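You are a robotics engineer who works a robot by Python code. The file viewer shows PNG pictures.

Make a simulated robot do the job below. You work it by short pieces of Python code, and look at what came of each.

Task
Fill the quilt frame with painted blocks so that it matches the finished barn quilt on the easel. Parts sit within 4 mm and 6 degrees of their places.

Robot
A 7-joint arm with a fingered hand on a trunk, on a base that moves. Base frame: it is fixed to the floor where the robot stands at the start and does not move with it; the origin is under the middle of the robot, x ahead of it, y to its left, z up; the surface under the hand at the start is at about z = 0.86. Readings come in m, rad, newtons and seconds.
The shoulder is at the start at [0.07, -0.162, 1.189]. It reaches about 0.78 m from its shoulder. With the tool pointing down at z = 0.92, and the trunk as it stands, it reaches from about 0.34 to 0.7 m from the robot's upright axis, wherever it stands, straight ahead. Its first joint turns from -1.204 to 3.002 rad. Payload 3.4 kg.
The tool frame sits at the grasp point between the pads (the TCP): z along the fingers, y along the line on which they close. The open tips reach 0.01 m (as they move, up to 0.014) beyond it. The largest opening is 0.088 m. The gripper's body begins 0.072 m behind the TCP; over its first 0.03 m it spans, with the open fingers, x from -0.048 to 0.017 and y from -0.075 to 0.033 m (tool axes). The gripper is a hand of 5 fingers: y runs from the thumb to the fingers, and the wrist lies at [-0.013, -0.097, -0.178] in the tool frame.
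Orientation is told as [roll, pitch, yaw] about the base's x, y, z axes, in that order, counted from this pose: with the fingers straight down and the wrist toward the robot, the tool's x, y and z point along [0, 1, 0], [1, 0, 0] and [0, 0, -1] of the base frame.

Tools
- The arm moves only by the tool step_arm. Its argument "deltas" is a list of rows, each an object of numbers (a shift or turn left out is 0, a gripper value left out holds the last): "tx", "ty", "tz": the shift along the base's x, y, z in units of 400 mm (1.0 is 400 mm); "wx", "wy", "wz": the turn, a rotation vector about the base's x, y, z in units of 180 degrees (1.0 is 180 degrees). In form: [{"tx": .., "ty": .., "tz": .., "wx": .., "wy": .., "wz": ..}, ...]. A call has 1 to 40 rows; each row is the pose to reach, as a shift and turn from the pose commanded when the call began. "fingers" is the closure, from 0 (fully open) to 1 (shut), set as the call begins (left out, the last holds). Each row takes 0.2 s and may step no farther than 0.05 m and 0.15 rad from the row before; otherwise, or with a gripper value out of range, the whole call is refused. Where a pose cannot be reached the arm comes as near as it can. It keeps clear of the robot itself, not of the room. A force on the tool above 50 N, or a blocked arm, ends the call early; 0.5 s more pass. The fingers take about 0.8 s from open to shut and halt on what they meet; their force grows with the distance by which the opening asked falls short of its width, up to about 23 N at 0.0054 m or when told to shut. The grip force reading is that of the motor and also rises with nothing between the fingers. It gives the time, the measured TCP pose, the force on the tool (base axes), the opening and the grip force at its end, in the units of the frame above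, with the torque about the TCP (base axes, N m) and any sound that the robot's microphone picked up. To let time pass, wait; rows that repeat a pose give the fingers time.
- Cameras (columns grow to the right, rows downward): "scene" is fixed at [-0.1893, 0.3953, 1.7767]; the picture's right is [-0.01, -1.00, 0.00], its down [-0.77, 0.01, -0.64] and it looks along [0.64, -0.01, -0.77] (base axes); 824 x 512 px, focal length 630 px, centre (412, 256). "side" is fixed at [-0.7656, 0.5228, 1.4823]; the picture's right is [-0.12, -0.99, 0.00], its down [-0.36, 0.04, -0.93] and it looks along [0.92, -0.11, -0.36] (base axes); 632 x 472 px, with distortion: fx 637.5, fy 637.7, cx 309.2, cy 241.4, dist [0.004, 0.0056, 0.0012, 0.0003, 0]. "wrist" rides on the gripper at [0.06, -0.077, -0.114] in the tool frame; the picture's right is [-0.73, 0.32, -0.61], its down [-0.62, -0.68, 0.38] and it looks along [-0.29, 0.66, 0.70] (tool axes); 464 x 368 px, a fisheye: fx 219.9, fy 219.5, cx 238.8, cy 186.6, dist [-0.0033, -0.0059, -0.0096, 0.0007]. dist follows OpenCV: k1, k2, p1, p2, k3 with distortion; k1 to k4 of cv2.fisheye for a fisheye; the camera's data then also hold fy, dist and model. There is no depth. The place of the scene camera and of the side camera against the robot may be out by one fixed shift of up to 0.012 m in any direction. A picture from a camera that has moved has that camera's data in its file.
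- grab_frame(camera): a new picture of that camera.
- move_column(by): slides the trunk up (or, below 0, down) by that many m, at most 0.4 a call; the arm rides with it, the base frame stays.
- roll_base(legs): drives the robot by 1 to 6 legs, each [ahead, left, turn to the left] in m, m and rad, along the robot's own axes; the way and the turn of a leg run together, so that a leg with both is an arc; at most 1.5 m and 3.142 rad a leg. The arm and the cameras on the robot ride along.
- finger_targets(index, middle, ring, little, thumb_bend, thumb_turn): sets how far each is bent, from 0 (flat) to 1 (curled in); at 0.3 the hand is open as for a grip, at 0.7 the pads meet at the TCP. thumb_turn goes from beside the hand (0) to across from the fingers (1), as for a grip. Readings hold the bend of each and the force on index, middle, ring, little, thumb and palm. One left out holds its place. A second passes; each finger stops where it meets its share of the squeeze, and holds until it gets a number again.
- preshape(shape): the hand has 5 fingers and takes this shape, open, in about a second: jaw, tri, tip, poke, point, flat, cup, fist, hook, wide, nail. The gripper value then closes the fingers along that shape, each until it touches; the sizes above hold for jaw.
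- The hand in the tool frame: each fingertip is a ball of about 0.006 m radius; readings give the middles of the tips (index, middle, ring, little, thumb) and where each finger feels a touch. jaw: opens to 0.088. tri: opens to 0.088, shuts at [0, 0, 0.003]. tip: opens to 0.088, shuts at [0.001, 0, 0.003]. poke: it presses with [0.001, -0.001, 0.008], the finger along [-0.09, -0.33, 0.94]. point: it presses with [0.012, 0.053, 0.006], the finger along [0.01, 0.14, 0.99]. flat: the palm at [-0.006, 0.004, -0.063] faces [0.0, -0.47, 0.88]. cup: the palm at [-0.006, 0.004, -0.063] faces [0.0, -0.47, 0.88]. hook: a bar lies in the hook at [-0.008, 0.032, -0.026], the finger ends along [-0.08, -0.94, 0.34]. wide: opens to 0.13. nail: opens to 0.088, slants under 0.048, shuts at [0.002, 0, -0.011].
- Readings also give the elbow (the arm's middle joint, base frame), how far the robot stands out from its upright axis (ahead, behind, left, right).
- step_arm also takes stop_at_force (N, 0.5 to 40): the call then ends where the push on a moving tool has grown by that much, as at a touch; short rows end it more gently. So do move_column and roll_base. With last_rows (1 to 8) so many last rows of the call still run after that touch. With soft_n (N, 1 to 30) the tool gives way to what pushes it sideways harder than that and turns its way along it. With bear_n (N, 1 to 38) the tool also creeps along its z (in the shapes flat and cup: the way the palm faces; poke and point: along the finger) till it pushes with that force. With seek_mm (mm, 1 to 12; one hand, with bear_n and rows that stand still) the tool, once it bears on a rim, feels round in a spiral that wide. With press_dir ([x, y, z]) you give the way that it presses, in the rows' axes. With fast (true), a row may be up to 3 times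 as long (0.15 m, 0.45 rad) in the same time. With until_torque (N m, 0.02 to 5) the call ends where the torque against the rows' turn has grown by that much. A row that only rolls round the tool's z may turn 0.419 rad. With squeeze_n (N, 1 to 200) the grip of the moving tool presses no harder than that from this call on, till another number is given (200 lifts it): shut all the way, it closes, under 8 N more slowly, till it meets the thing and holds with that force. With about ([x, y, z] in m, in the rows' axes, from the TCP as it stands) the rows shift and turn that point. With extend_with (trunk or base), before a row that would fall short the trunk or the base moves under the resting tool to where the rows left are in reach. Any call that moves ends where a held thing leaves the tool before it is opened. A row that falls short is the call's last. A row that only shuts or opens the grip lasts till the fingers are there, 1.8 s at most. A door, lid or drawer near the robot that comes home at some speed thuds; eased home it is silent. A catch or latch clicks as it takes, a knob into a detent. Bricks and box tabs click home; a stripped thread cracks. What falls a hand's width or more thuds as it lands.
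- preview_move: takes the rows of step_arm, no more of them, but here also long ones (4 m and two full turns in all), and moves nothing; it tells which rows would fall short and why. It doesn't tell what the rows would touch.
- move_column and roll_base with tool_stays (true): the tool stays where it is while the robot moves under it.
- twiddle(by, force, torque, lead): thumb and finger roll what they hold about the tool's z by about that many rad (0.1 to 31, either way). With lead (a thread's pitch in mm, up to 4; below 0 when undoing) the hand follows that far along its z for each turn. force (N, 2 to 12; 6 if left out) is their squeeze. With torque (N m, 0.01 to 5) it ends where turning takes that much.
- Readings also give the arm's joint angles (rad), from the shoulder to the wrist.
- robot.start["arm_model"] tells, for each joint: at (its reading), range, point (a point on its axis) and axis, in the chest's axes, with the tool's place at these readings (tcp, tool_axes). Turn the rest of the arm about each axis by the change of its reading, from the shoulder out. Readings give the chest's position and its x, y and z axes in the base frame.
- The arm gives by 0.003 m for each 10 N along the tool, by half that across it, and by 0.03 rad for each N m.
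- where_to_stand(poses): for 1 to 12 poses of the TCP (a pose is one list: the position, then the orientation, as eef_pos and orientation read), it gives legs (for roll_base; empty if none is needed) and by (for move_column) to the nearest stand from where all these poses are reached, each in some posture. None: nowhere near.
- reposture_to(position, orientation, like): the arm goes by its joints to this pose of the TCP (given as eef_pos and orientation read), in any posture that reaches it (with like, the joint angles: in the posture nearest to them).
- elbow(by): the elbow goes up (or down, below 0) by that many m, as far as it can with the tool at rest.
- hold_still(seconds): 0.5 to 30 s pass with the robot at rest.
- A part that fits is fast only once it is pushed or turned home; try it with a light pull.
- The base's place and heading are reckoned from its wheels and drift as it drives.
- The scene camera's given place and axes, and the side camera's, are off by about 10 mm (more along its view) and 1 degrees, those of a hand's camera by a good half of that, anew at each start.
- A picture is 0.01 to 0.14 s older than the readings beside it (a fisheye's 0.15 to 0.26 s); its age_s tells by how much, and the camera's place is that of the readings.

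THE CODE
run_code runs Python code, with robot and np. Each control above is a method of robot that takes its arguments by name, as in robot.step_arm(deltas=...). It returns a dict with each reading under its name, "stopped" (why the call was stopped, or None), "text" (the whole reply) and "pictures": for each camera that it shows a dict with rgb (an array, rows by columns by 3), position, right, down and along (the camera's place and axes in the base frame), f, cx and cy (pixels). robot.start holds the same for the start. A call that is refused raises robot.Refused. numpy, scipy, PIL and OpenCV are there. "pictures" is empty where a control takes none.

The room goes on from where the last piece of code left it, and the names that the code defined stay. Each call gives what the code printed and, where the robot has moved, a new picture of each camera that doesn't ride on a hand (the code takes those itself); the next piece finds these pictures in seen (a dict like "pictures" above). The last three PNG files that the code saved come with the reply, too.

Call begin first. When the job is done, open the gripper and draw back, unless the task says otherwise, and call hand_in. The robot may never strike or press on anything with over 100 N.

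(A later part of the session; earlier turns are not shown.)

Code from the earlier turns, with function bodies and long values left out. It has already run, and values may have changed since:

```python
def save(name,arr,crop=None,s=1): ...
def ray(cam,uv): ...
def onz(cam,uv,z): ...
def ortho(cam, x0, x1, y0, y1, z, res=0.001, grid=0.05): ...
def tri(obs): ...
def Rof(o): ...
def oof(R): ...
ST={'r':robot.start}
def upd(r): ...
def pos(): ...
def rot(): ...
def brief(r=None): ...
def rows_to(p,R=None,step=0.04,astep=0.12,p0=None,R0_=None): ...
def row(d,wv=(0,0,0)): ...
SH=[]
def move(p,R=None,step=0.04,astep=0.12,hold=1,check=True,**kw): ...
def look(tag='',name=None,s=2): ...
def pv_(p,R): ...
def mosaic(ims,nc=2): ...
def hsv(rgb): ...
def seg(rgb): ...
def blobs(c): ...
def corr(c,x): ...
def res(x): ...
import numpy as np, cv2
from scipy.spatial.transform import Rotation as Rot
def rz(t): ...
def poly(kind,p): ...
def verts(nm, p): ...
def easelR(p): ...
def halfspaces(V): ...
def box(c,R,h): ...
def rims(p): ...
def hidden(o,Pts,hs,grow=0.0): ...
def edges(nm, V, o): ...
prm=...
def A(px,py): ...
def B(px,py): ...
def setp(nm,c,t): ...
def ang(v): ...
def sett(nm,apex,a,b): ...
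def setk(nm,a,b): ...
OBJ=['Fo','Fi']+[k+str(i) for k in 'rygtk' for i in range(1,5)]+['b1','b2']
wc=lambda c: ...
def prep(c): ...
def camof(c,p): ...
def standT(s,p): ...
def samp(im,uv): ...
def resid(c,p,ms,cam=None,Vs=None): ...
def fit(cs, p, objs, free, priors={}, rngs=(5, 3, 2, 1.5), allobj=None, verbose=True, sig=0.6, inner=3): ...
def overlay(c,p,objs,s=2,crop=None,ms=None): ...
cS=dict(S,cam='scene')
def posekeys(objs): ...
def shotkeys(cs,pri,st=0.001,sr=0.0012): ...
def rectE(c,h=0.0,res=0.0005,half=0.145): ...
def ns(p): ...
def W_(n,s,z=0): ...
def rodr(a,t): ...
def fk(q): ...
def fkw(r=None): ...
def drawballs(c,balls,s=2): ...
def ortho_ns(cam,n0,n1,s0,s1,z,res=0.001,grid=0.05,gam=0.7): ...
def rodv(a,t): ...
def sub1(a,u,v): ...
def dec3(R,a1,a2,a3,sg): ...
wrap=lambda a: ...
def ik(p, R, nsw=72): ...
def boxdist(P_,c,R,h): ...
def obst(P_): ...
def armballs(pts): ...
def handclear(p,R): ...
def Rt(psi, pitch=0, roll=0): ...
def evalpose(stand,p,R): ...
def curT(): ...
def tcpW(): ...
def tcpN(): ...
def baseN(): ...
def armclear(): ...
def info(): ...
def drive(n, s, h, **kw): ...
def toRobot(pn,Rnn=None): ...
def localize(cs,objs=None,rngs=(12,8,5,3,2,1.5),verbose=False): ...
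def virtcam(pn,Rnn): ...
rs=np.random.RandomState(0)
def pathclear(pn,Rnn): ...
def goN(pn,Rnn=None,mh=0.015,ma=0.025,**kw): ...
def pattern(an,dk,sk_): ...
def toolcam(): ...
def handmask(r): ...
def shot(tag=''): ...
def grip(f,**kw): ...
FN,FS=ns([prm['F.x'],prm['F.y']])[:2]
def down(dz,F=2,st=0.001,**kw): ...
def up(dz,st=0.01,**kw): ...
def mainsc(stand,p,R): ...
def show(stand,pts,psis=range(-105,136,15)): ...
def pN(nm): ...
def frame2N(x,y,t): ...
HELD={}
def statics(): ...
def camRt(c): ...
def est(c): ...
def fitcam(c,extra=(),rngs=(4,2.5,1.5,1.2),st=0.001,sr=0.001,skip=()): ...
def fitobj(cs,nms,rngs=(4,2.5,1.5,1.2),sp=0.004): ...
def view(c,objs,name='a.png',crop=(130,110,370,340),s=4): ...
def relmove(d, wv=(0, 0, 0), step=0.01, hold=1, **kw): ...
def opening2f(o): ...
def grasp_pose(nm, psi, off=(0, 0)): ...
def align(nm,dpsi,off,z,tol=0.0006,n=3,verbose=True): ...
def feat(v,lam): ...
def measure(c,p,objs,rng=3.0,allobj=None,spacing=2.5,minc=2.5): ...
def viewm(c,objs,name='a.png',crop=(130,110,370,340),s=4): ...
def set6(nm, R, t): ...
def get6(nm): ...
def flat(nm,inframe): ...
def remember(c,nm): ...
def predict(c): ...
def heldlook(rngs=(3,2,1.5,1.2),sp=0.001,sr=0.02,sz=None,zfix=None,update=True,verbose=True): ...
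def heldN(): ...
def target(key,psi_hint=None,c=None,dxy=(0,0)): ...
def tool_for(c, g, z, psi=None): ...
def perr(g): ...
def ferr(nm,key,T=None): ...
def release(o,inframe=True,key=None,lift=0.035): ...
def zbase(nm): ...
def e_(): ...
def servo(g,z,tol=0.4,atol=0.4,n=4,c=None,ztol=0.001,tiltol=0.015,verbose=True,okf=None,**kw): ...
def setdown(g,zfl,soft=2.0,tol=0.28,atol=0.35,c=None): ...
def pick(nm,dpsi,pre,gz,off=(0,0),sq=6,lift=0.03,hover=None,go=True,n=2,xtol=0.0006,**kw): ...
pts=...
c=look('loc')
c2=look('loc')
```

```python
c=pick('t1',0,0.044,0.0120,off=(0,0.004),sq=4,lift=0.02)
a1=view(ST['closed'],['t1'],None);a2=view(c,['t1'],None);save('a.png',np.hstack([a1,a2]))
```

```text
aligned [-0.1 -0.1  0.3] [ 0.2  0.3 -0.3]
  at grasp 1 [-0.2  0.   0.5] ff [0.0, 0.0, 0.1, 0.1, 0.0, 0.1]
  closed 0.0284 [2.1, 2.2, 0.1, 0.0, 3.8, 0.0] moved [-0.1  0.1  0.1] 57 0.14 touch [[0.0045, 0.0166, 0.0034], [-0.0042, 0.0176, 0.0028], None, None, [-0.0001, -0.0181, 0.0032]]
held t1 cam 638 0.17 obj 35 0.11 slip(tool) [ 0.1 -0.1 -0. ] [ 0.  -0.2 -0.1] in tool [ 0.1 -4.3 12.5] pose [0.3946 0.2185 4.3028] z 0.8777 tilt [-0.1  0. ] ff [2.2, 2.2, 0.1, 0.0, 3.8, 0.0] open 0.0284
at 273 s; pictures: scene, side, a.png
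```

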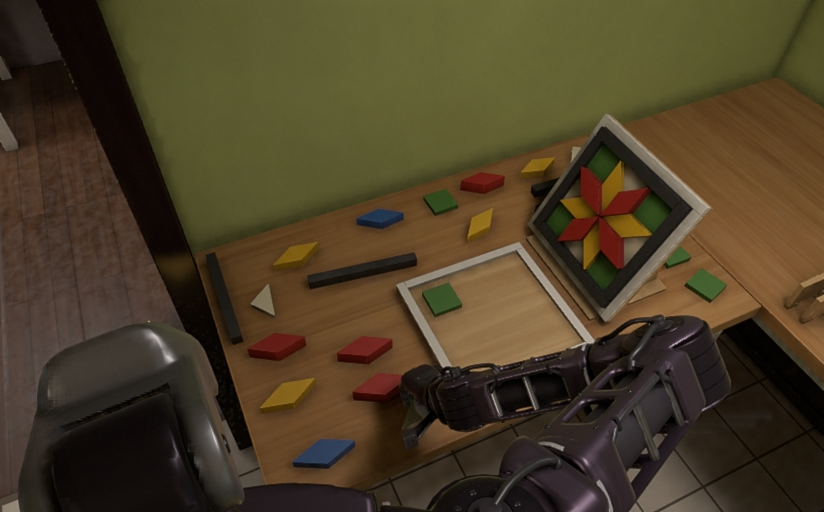

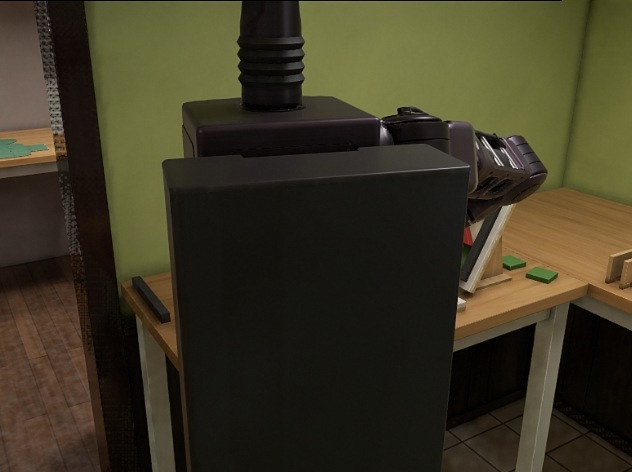

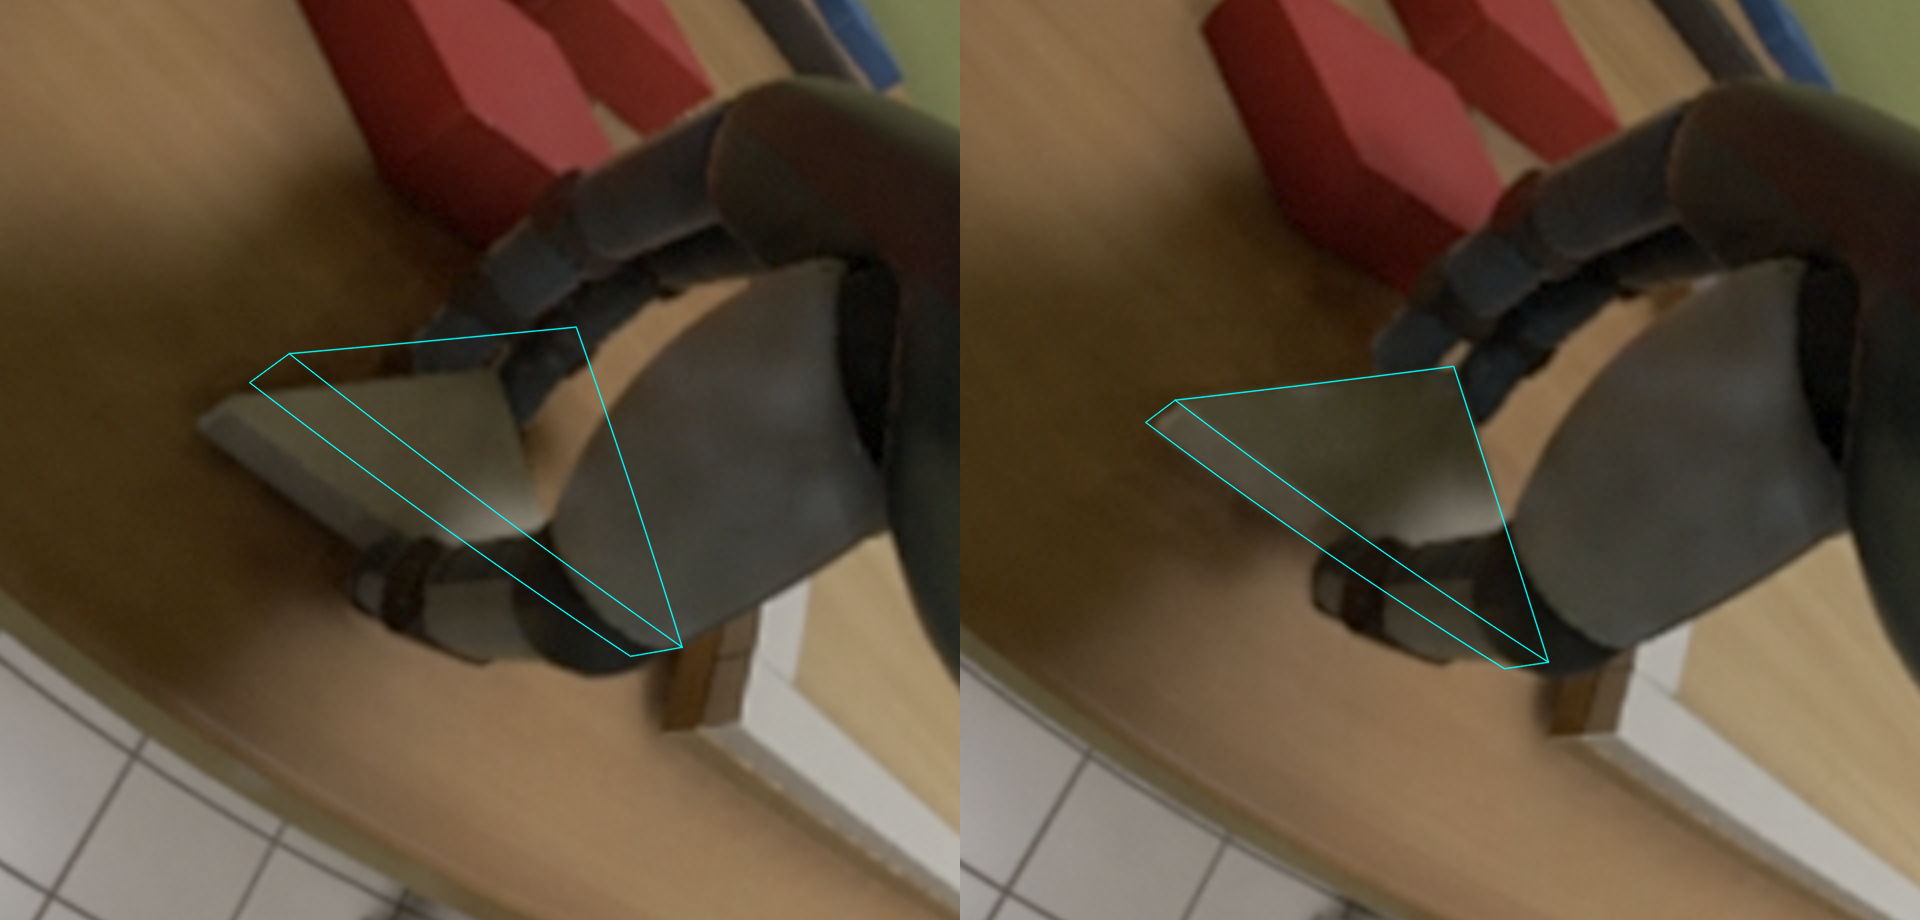

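```python
def carry(c,key,psi,zc=0.05,via=None,**kw):
    g=target(key);pg,Rg=tool_for(c,g,prm['zf']+zc,psi);p,R=tcpN()
    if pg[2]-p[2]>0.003: up(pg[2]-p[2],0.015)
    for v in(via or []): goN(v[0],v[1],step=0.03,astep=0.1,**kw)
    goN(pg,Rg,step=0.03,astep=0.1,**kw);info()
    return g
g=carry(c,('t',1),-90,via=[((0.5,0.11,0.935),Rt(-30))])
c,e=servo(g,prm['zf']+0.016,n=4,tol=0.8,atol=0.7)
viewm(c,OBJ,crop=(0,0,464,368),s=3);
```

```text
t 279.7 tcpN [0.5196 0.0933 0.9319] rpy [ -0.4   0.  -90.2] F [-0.3, -0.2, -0.6] open 0.0285 ff [2.9, 2.1, 0.0, 0.0, 3.7, 0.0] q [1.471, 0.538, -2.149, 1.285, 1.094, -1.328, 2.304] clear (0.345, 0.192, array([0.3043, 0.1177, 1.2614])) base [  0.05    0.498 -15.231   1.305]
  servo 2 (0.59 0.51 0.10|32.7) (-0.15 0.77 0.23|0.6) tilt [ 0.2 -0.3] F [0.19, 0.08, 0.04] in tool [-0.  -4.2 12.4]
at 283 s; pictures: scene, side, a.png
```

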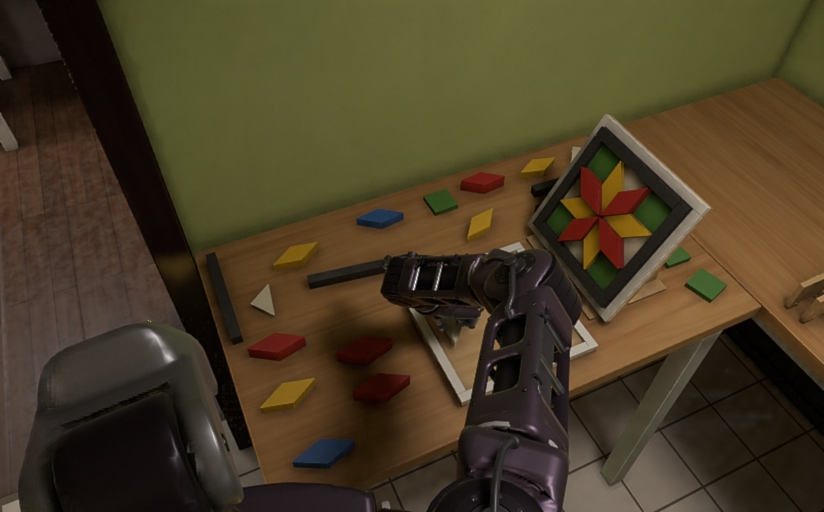

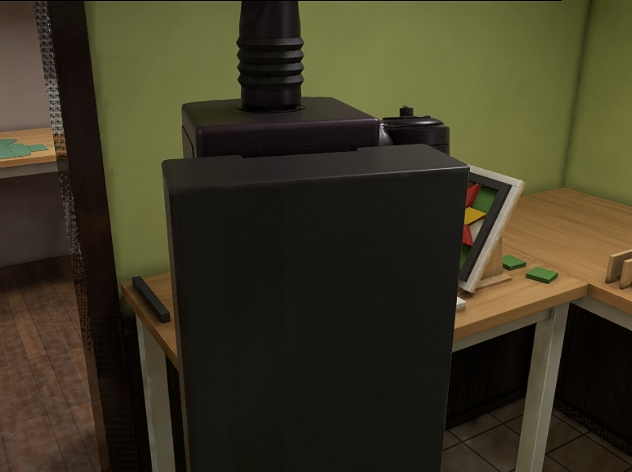

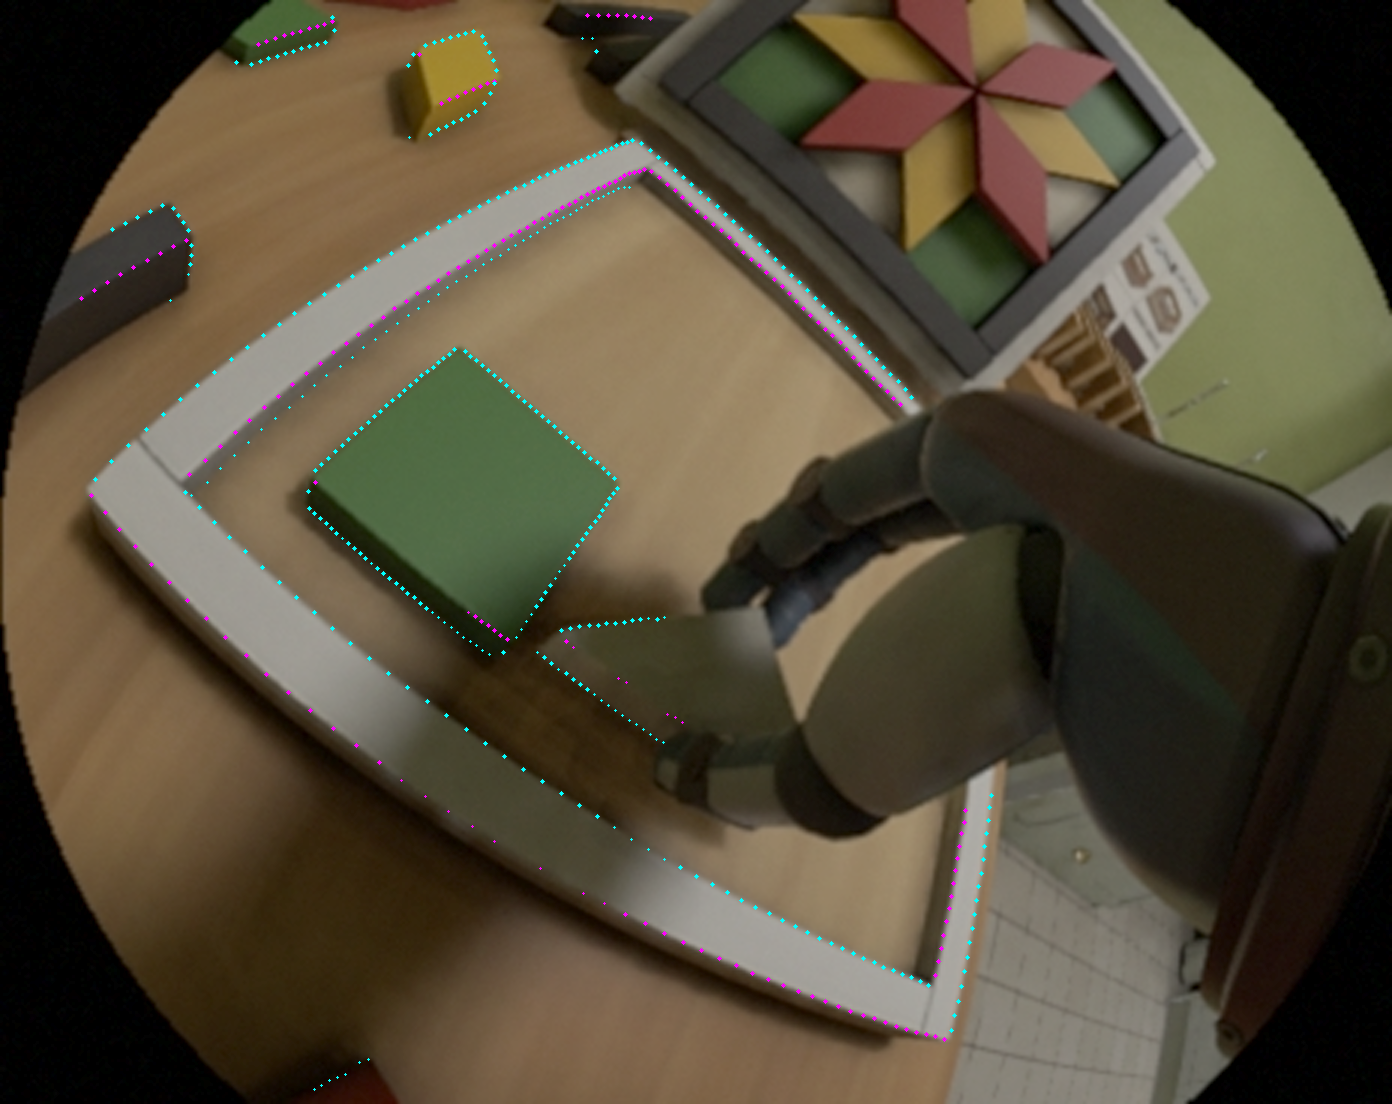

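```python
c,e=setdown(g,prm['zf'],c=c,soft=1.5)
c=release(0.040,key=('t',1));view(c,['t1','g1','Fi']);
```

```text
servo 3 (-0.15 0.77 0.23|14.1) (-0.62 -0.06 -0.37|1.0) (0.72 -0.02 0.13|0.2) tilt [-0.1  0.2] F [-0.04, -0.05, -0.17] in tool [-0.1 -4.4 12.4]
  servo 4 (0.52 -0.10 -0.23|1.8) (-0.59 -0.27 -0.13|-0.4) (-0.51 -0.82 -0.13|-0.1) (0.08 0.30 -0.07|-0.1) tilt [-0.  -0.3] F [-0.15, 0.03, -0.11] in tool [-0.3 -4.3 12.4]
  released ff [0.0, 0.0, 0.1, 0.0, 0.0, 0.1] open 0.04
  shift on release [0.14 0.5  0.33] after lift [0.31 0.51 0.29] 76 0.16
  error [0.39 0.8  0.22]
at 294 s; pictures: scene, side, a.png
```

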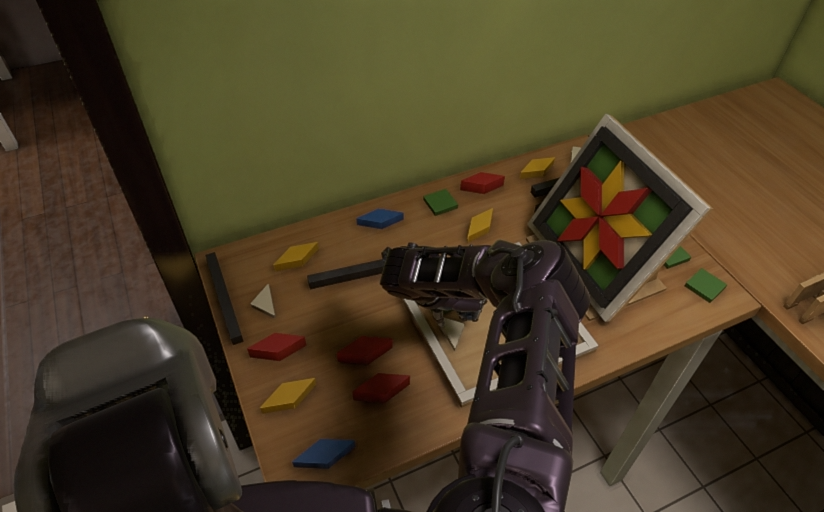

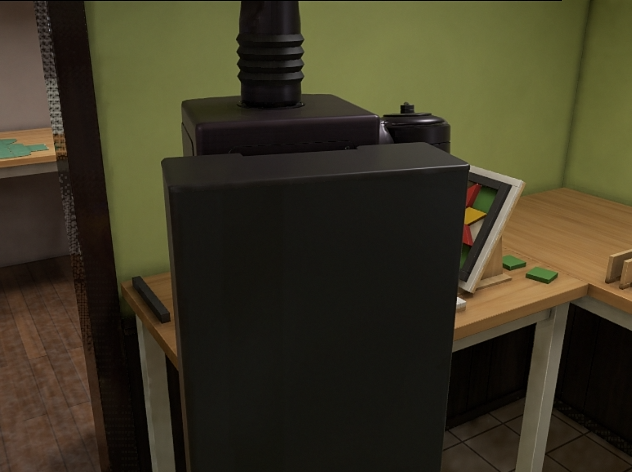

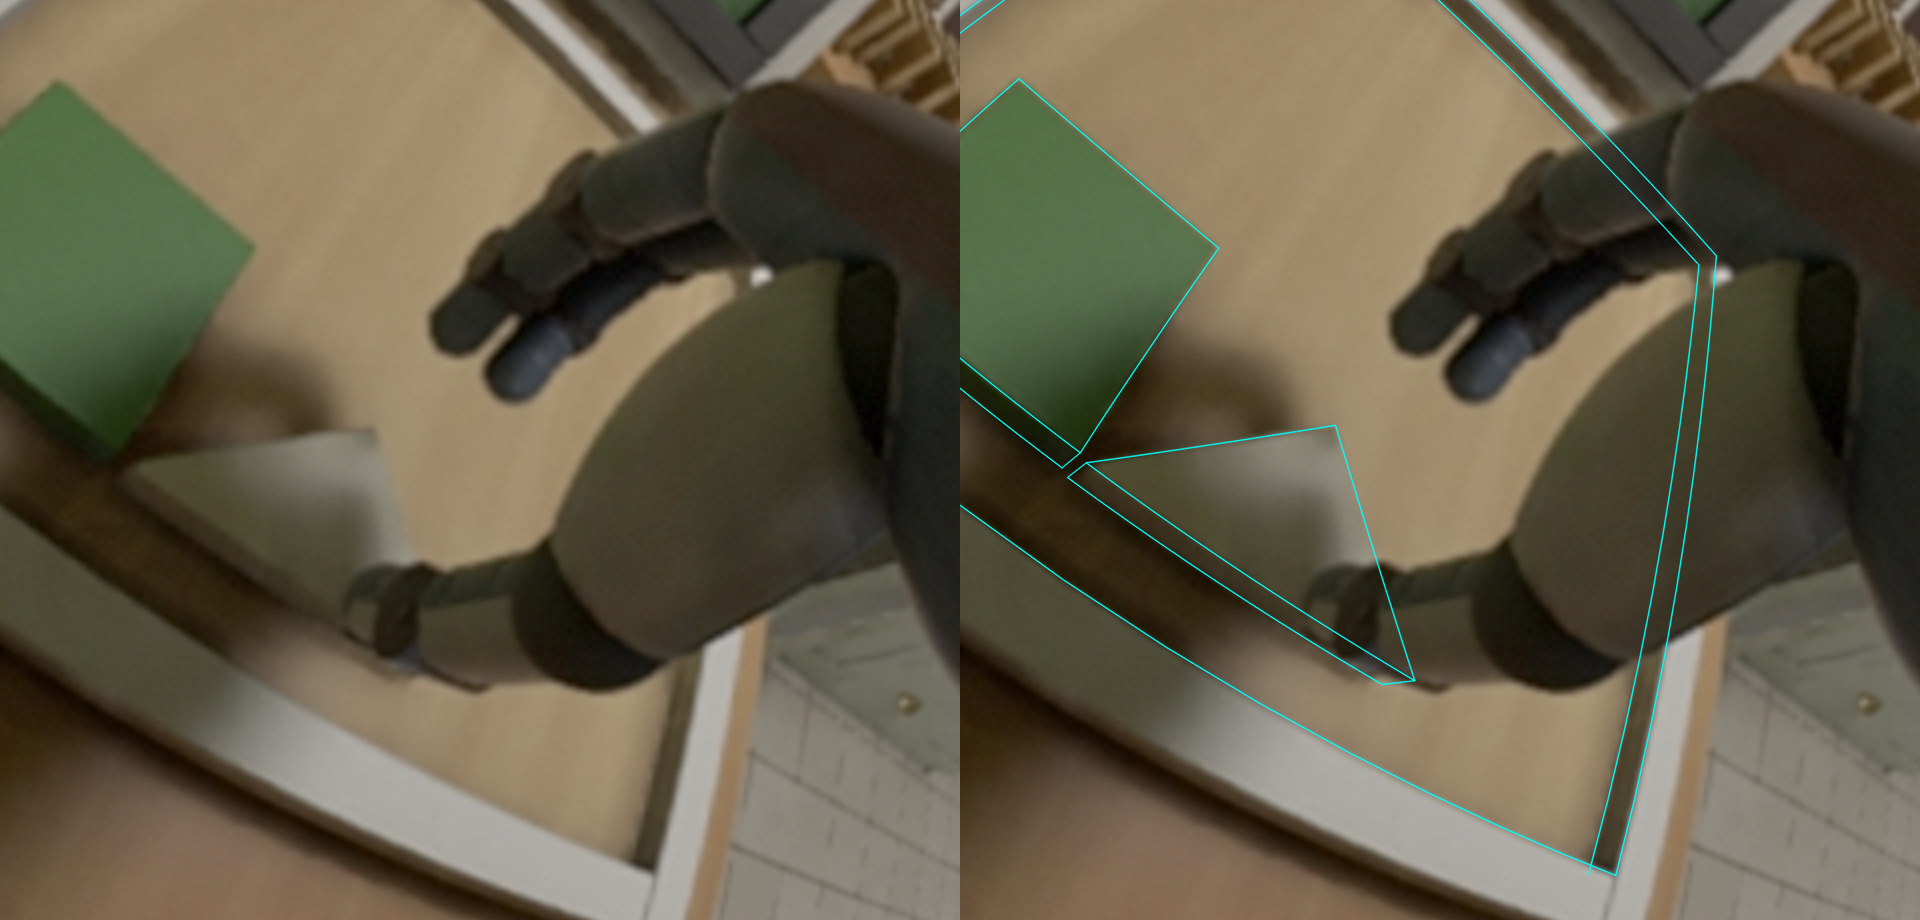

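```python
def biased(g,psi,by=0,bx=0,bt=0):
    R=Rt(psi);g=g.copy();g[:2]+=(R[:,1]*by+R[:,0]*bx)[:2]*1e-3;g[2]+=bt;return g
c=pick('t1',0,0.040,0.0120,off=(0,0.004),sq=4,lift=0.004,go=False)
c,e=setdown(biased(target(('t',1)),-90,by=0.5),prm['zf'],c=c,soft=1.5)
c=release(0.040,key=('t',1))
```

```text
aligned [-0.7 -0.2 -0.3] [ 0.1 -0.3 -0.2]
  at grasp 1 [ 0.1 -0.3  0.3] ff [0.1, 0.0, 0.0, 0.0, 0.0, 0.0]
  closed 0.0289 [2.1, 2.1, 0.0, 0.0, 3.8, 0.0] moved [ 0.4 -0.4  0.9] 55 0.11 touch [[0.0046, 0.0174, 0.0033], [-0.0041, 0.0171, 0.003], None, None, [0.0004, -0.0166, 0.0019]]
held t1 cam 521 0.19 obj 52 0.11 slip(tool) [ 0.1 -0.2  0.1] [ 0.1 -0.1 -0. ] in tool [ 0.7 -4.1 12.3] pose [  0.5185   0.0983 -88.7229] z 0.8736 tilt [-0.1  0. ] ff [2.0, 2.2, 0.1, 0.0, 3.9, 0.0] open 0.0289
  servo 2 (-0.06 0.94 1.32|0.9) (0.65 -0.18 -0.30|-0.2) tilt [ 0.2 -0.1] F [-0.12, -0.22, -0.06] in tool [ 0.7 -4.1 12.3]
  servo 10 (-0.59 0.32 1.48|0.0) (-0.02 0.23 -0.58|0.2) (-0.09 -0.14 -0.55|-0.6) (-0.03 -0.13 -0.50|-0.5) (-0.05 -0.10 -0.67|-0.6) (0.28 0.18 -0.25|-0.4) tilt [0.2 0. ] F [-0.01, -0.01, 0.13] in tool [ 0.4 -4.1 12.3]
  released ff [0.1, 0.0, 0.1, 0.0, 0.1, 0.0] open 0.0406
  shift on release [-0.23  0.3   0.25] after lift [-0.02  0.31  0.2 ] 74 0.18
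  error [ 0.25 -0.02 -0.04]
at 321 s; pictures: scene, side
```

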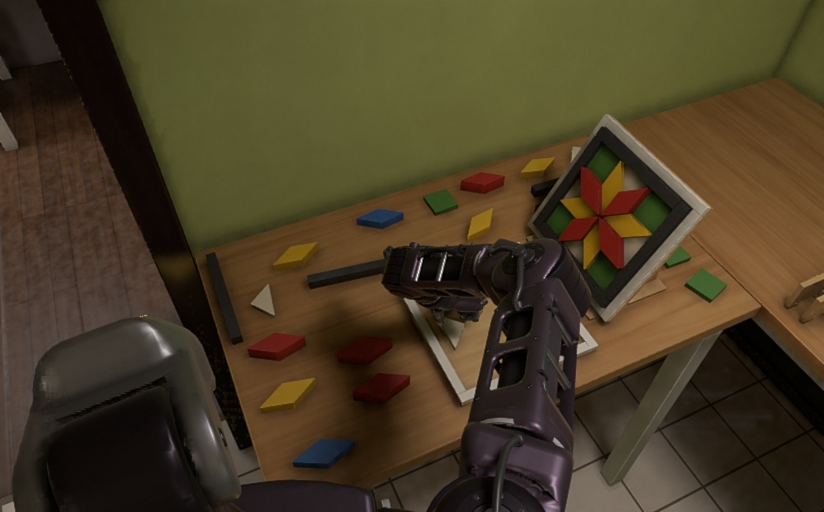

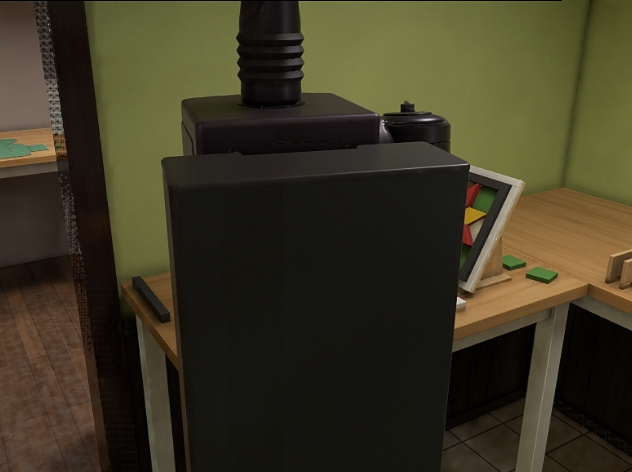

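```python
up(0.05);goN((0.52,0.15,0.98),Rt(-45));info()
pts={'t2':(*pN('t2')[:2],0.87),'t2h':(*pN('t2')[:2],0.93),'far':(FN+0.083,FS,0.883),'k2':(*pN('k2')[:2],0.875)}
for st in[(0.08,0.6,0,1.25),(0.1,0.65,0,1.25),(0.12,0.68,0,1.25),(0.15,0.7,0,1.25),(0.2,0.72,0,1.25),(0.2,0.72,-15,1.25)]: show(st,pts)
```

```text
t 324.2 tcpN [0.5206 0.1501 0.9813] rpy [ -0.1  -0.1 -44.9] F [1.0, -0.5, 0.9] open 0.0406 ff [0.0, 0.0, 0.0, 0.0, 0.0, 0.0] q [1.642, 0.719, -2.199, 1.756, 0.773, -1.112, 1.937] clear (0.352, 0.255, array([0.2671, 0.0771, 1.3045])) base [  0.05    0.498 -15.231   1.304]
(0.08, 0.6, 0, 1.25)
   .|..3456|6664..|.... t2
   .|.12345|6666..|.... t2h
   .|.4665.|......|.... far
   .|....56|65....|.... k2
(0.1, 0.65, 0, 1.25)
   .|.23456|6664..|.... t2
   .|112356|6666..|.... t2h
   .|......|......|.... far
   .|..3456|665...|.... k2
(0.12, 0.68, 0, 1.25)
   .|123456|6665..|.... t2
   0|122346|66653.|.... t2h
   .|......|......|.... far
   .|..3456|666...|.... k2
(0.15, 0.7, 0, 1.25)
   0|123456|66663.|.... t2
   0|122346|66663.|.... t2h
   .|......|......|.... far
   .|123456|6666..|.... k2
(0.2, 0.72, 0, 1.25)
   1|123356|666642|.... t2
   0|112346|666642|0... t2h
   .|......|......|.... far
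   0|122346|666653|.... k2
(0.2, 0.72, -15, 1.25)
   1|123456|66663.|.... t2
   0|122346|666641|.... t2h
   .|......|......|.... far
   .|123456|6666..|.... k2
at 324 s; pictures: scene, side
```

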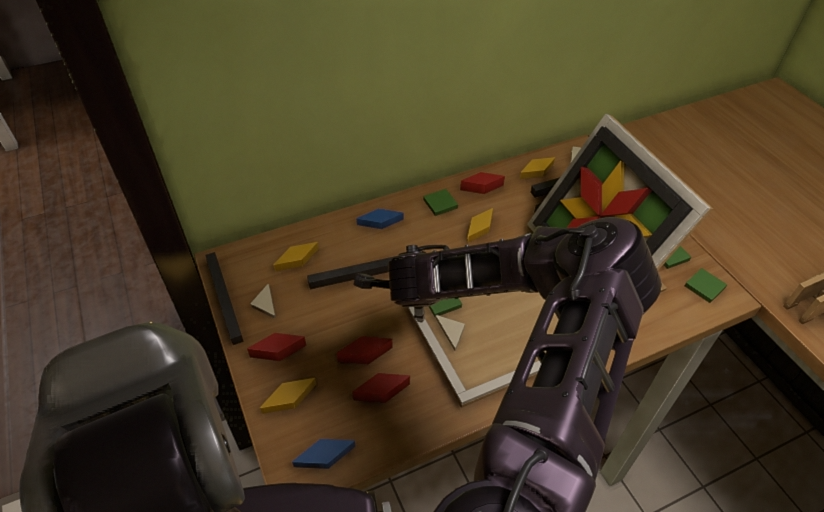

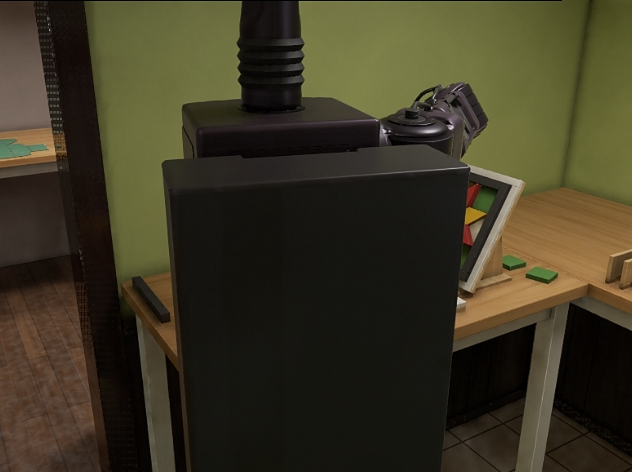

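```python
ims=[ortho_ns(camof(SH[i],prm),-0.5,1.1,0.0,1.6,0.0,0.003,0.2) for i in(9,6,14,15,16)]+[ortho_ns(camof(cS,prm),-0.5,1.1,0.0,1.6,0.0,0.003,0.2)]
for im in ims: cv2.circle(im,(int((1.6-0.74)/0.003),int((1.1-0.2)/0.003)),int(0.261/0.003),(255,0,0),1)
save('a.png',mosaic(ims,3))
```

```text
at 324 s; pictures: a.png
```

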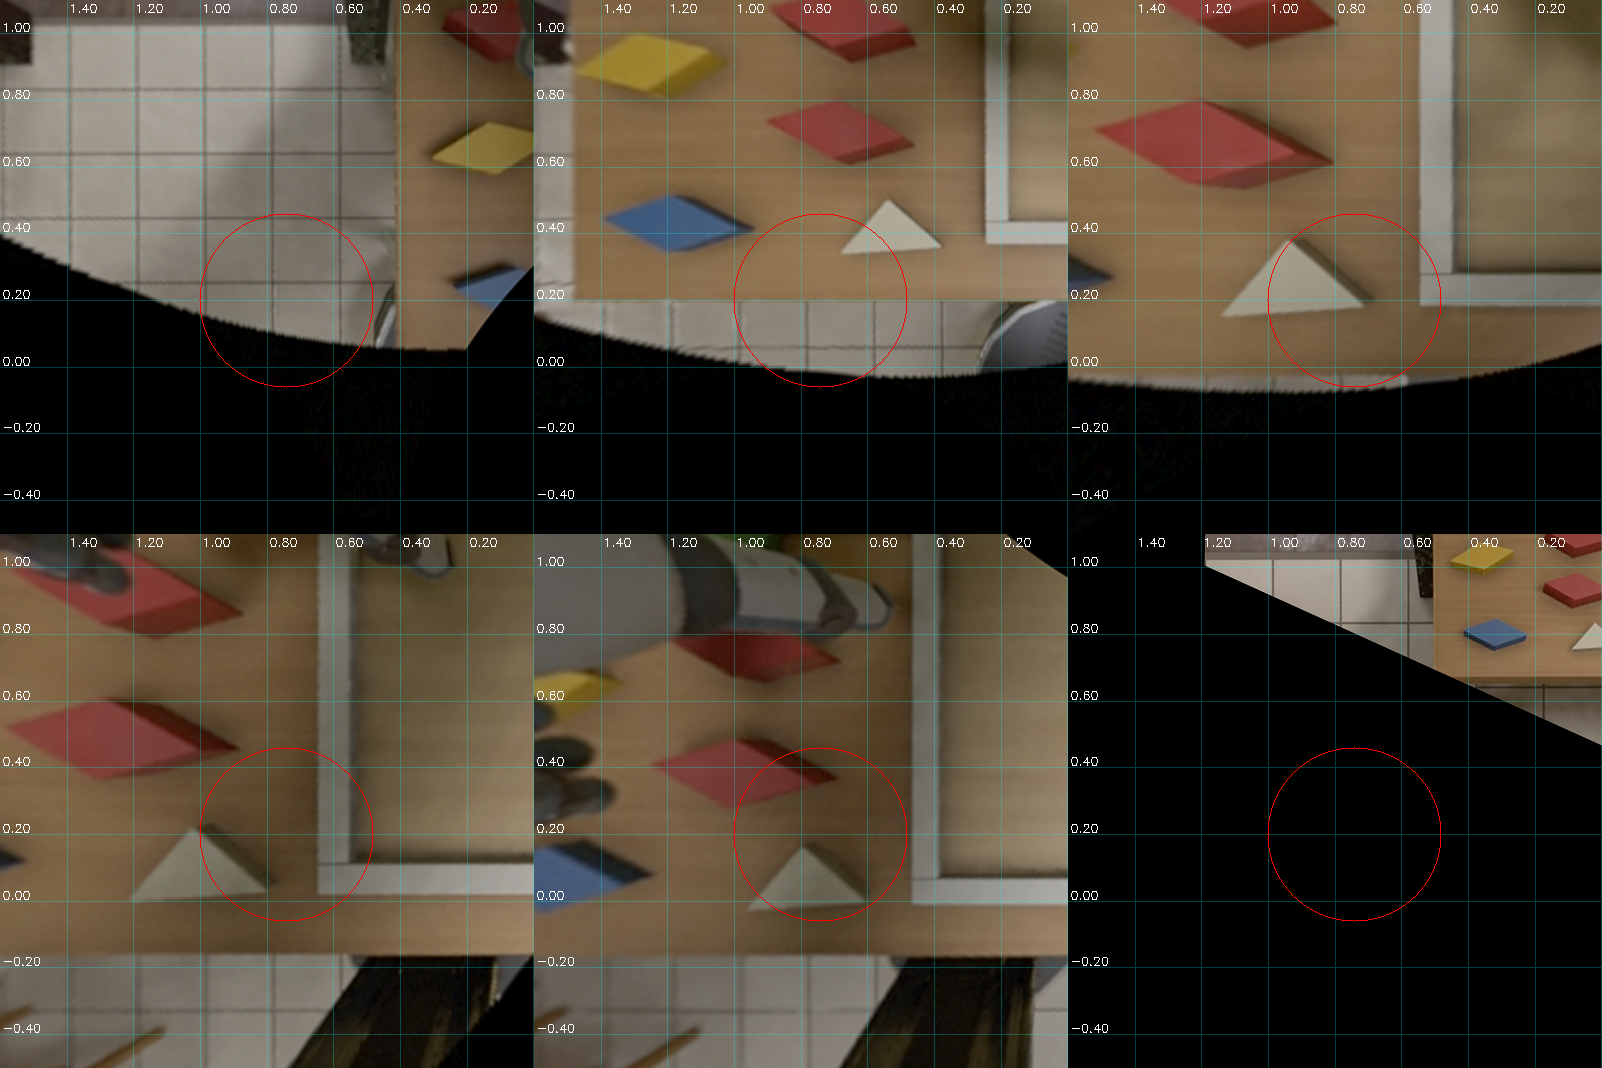

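```python
goN((0.52,0.15,1.02),Rt(-50));upd(robot.move_column(by=-0.04))
drive(0.07,0.74,-15);drive(0.19,0.74,-10);info()
c=look('loc');localize([c]);
goN((0.71,0.38,0.95),Rt(-70));c2=look('loc');localize([c,c2]);info()
upd(robot.preshape(shape='tip'))
c=pick('t2',-157.5,0.048,0.0120,off=(-0.0023,-0.0029),sq=3,lift=0.006)
upd(robot.hold_still(seconds=3));c=heldlook()
view(c,['t2','k2']);
```

```text
t 329.9 tcpN [0.6965 0.4293 0.9784] rpy [ -0.3   0.1 -45.1] F [0.9, 0.4, 0.4] open 0.0406 ff [0.0, 0.1, 0.1, 0.0, 0.1, 0.0] q [1.712, 0.735, -2.159, 1.803, 0.869, -1.22, 1.946] clear (0.232, 0.159, array([0.4504, 0.3357, 1.2835])) base [  0.197   0.742 -10.074   1.267]
stand 4 [np.float64(-0.0015), np.float64(0.0028), np.float64(0.0062)] med 0.209 n 470 inl 0.94
stand 4 [np.float64(0.0003), np.float64(0.0043), np.float64(0.0063)] med 0.232 n 926 inl 0.91
t 332.3 tcpN [0.7118 0.3793 0.9511] rpy [ -0.1  -0.1 -70.1] F [-0.9, 0.2, 0.3] open 0.0406 ff [0.0, 0.1, 0.1, 0.0, 0.0, 0.1] q [1.585, 0.648, -2.096, 1.47, 1.0, -1.325, 2.098] clear (0.186, 0.134, array([0.4638, 0.3569, 1.2552])) base [ 0.196  0.743 -9.919  1.267]
  aligned [ 0.  -0.5  0. ] [-0.3 -0.3 -0.1]
  at grasp 2 [-0.1  0.2 -0.4] ff [0.0, 0.1, 0.1, 0.0, 0.0, 0.1]
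no edges
Traceback (most recent call last):
  File "code50", line 7, in <module>
    c=pick('t2',-157.5,0.048,0.0120,off=(-0.0023,-0.0029),sq=3,lift=0.006)
  File "code42", line 24, in pick
    print('  closed',r['opening'],r['finger forces'],'moved',np.round((pN(nm)-old)*[1e3,1e3,1],1),o2['n'],round(o2['med'],2),'touch',r.get('touch'))
                                                                                                  ~~^^^^^
TypeError: 'NoneType' object is not subscriptable
at 346 s; pictures: scene, side
```

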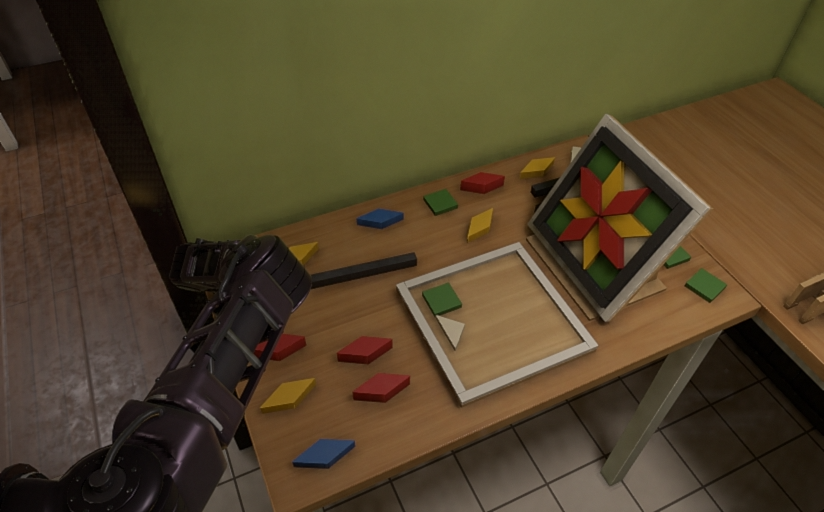

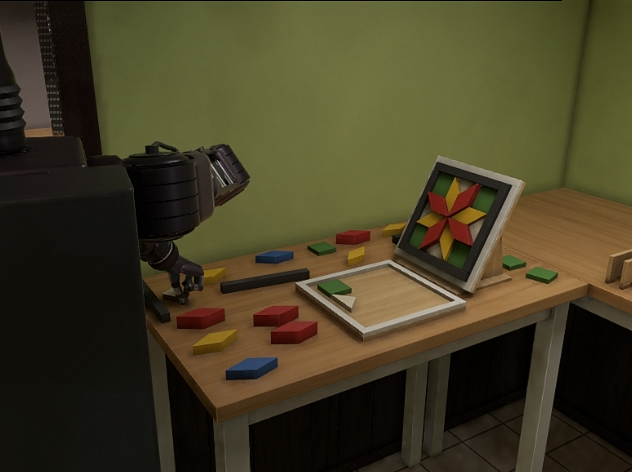

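```python
print(ST['r']['text'])
save('a.png',np.hstack([view(SH[-2],['t2'],None),view(SH[-1],['t2'],None)]))
```

```text
time: 345.9
eef_pos: [0.5009, 0.6327, 0.8704]
orientation: [-0.005, 0.008, -0.915]
force: [-0.4, -0.2, -0.4]
mean force: [-0.13, -0.07, 0.16]
torque: [-0.01, 0.04, -0.03]
opening: 0.0
finger_force: 2.6
shape: tip
bend: [0.71, 0.94, 0.96, 0.97, 0.7, 1.0]
finger forces: [0.0, 0.1, 0.1, 0.0, 0.0, 0.1]
fingertips: [[0.0014, 0.0004, 0.0034], [-0.0074, -0.0031, -0.041], [-0.0216, -0.0058, -0.0482], [-0.0317, -0.0068, -0.0533], [-0.001, -0.0057, 0.0033]]
joint angles: [1.417, 0.525, -2.114, 1.215, 1.011, -1.229, 2.164]
elbow: [0.2819, 0.545, 1.1989]
trunk travel left (down, up): [-0.745, 0.195]
robot x, y, heading: [-0.1209, 0.7581, 0.241]
stands out: [0.612, 0.261, 0.261, 0.373]
chest position: [-0.1207, 0.7532, 1.2588]
chest axes: [[0.9716, 0.2366, -0.0011], [-0.2366, 0.9716, 0.0016], [0.0014, -0.0013, 1.0]]
at 346 s; pictures: a.png
```

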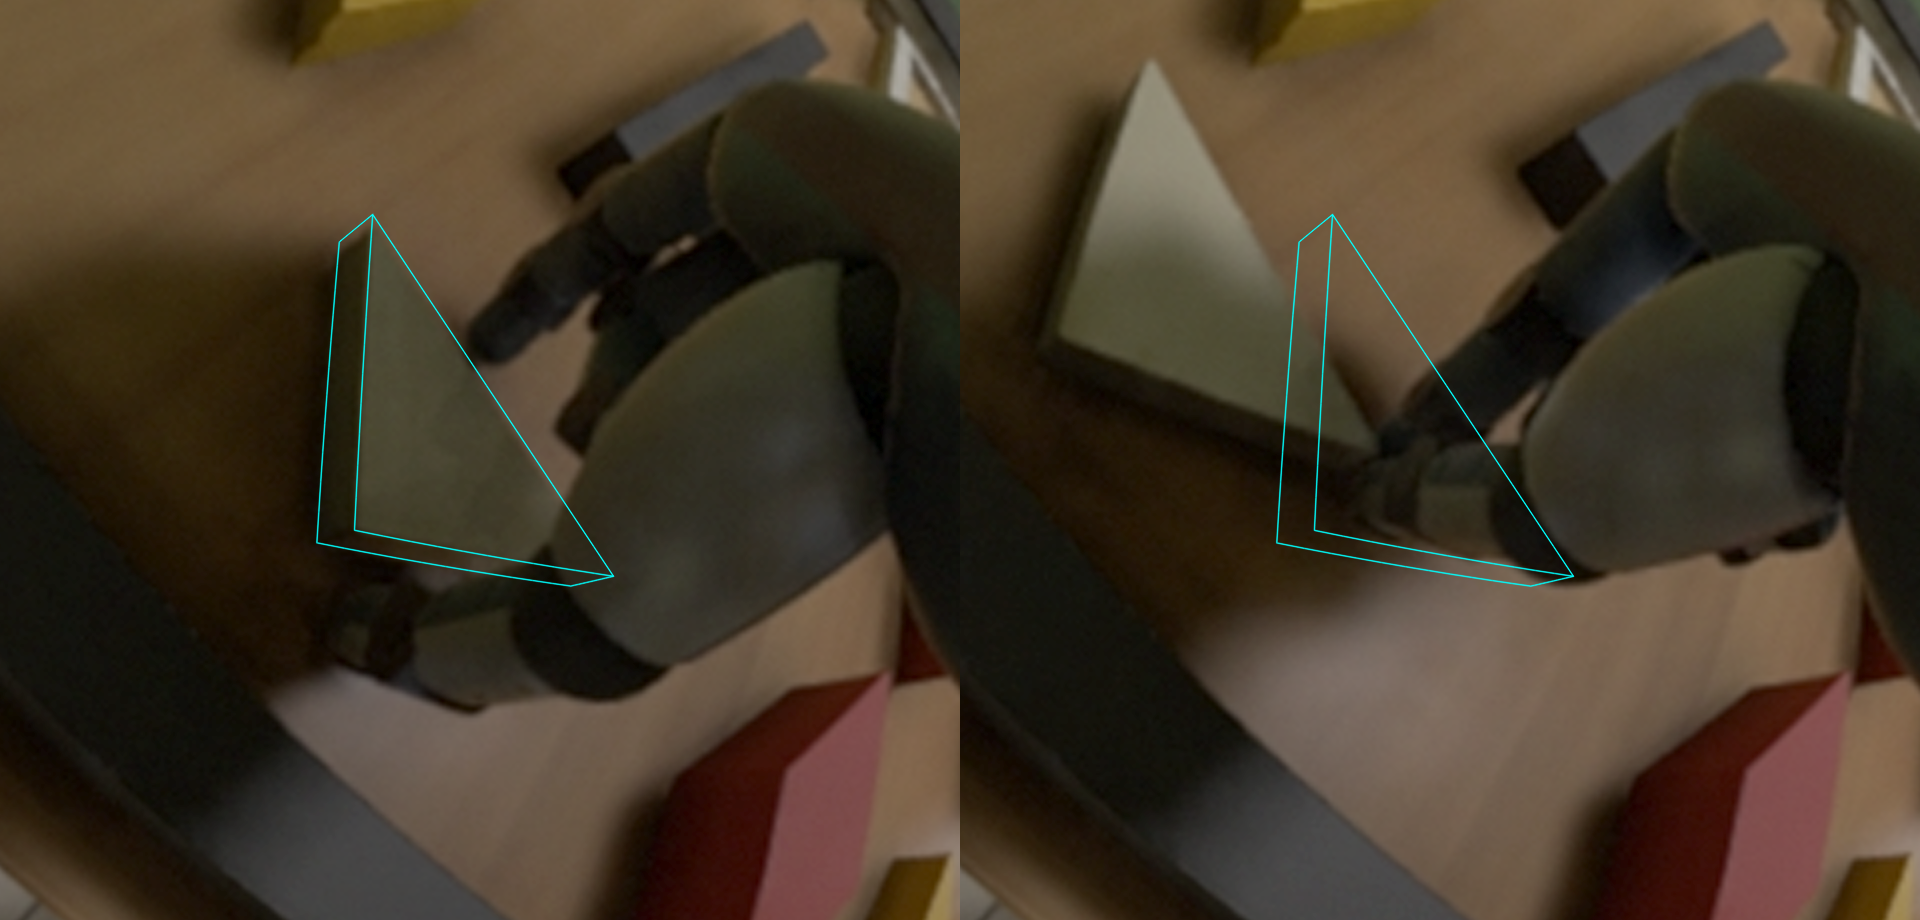

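```python
c=SH[-1];cam=camof(c,prm)
P3=[onz(cam,((u-960)/4+130,v/4+110),prm['zt']+0.011)[0] for u,v in[(1060,330),(1152,58),(1385,452)]]
sett('t2',P3[0][:2],P3[1][:2],P3[2][:2]);print(pN('t2'))
up(0.02,0.004,stop_at_force=3);up(0.03);upd(robot.preshape(shape='tri'));grip(0.5)
c=look('re');fitcam(c,extra=['t2']);o=fitobj([c],['t2']);print(pN('t2'),o['n'],o['med'])
for nm in('k2','y2','r1'):
    a=pN(nm);keep={k:prm[k] for k in posekeys([nm])};fitobj([c],[nm]);print(nm,np.round((pN(nm)-a)*[1e3,1e3,1],1));prm.update(keep)
save('a.png',overlay(c,prm,OBJ,2))
t2=pN('t2')
def anysc(stand,p,R):
    e=evalpose(stand,p,R)
    if e is None: return -1,None
    sc=np.where(e['Q'][:,2]<0.2,e['scs'],-1);i=sc.argmax();return min(sc[i],handclear(p,R)/0.03),e['Q'][i]
res_=[]
for n in(0.12,0.18):
  for s in(0.0,0.08,0.16):
    for h in(0,20,40,60):
      for z in(1.25,1.32,1.4):
        st=(n,s,h,z);a,qa=anysc(st,np.array([FN+0.079,FS,0.883]),Rt(180));a2,_=anysc(st,np.array([FN+0.079,FS,0.93]),Rt(180));b,qb=anysc(st,np.array([t2[0],t2[1],0.87]),Rt(t2[2]))
        res_.append((min(a,a2),b,st,qa,qb))
res_.sort(key=lambda t:-t[0])
for r_ in res_[:12]: print(round(r_[0],2),round(r_[1],2),r_[2],np.round(r_[3],2),None if r_[4] is None else np.round(r_[4],2))
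```

```text
[ 0.7627  0.3883 77.0276]
[ 0.764  0.389 77.955] 62 0.04920733734145688
k2 [-0.4 -0.1 -0.2]
y2 [-0.1  0.5  0.5]
r1 [-0.1  0.8  0.2]
0.58 0.65 (0.18, 0.16, 60, 1.4) [ 0.38  1.36 -1.79  1.27 -0.59  0.82  0.13] [ 0.86  0.82 -1.86  0.69  0.04  0.34  1.48]
0.58 0.96 (0.18, 0.16, 60, 1.32) [-0.04  1.63 -1.28  1.58 -0.71  0.83  0.26] [ 0.75  1.08 -1.34  1.16  1.84 -0.36 -0.59]
0.55 0.93 (0.18, 0.08, 60, 1.25) [-0.45  1.87 -0.75  1.85 -0.64  0.81  0.45] [ 1.09  1.01 -1.56  1.18  1.65 -0.48 -0.26]
0.54 -1 (0.18, 0.08, 60, 1.4) [ 0.55  1.31 -1.78  1.35 -0.78  0.85  0.43] None
0.54 0.96 (0.18, 0.16, 60, 1.25) [-0.49  1.92 -1.01  1.78 -0.35  0.76  0.01] [ 0.95  1.24 -1.46  1.39  1.66 -0.43 -0.31]
0.52 -1 (0.18, 0.0, 60, 1.4) [ 0.8   1.19 -1.93  1.34 -0.82  0.86  0.61] None
0.48 0.86 (0.18, 0.08, 60, 1.32) [-0.3   1.55 -0.75  1.65  2.17 -0.94 -2.51] [ 0.97  0.86 -1.55  0.9   1.96 -0.39 -0.61]
0.43 0.76 (0.18, 0.0, 60, 1.25) [-0.72  1.73 -0.16  1.84 -0.9   0.97  0.86] [ 1.23  0.72 -1.75  0.79  1.98 -0.49 -0.46]
0.42 0.81 (0.12, 0.16, 60, 1.25) [-0.66  1.89 -0.81  1.5  -0.3   0.98 -0.03] [ 0.97  1.12 -1.41  1.01  2.06 -0.57 -0.79]
0.41 0.66 (0.12, 0.08, 60, 1.25) [-0.67  1.85 -0.51  1.57 -0.53  1.    0.33] [ 1.22  0.85 -1.81  0.7  -0.74  0.56  2.23]
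0.4 -1 (0.18, 0.0, 40, 1.4) [ 1.08  0.78 -2.13  1.19  2.26 -1.   -2.44] None
0.39 -1 (0.18, 0.08, 40, 1.4) [ 1.01  0.97 -2.09  1.27  2.19 -0.99 -2.54] None
at 353 s; pictures: scene, side, a.png
```

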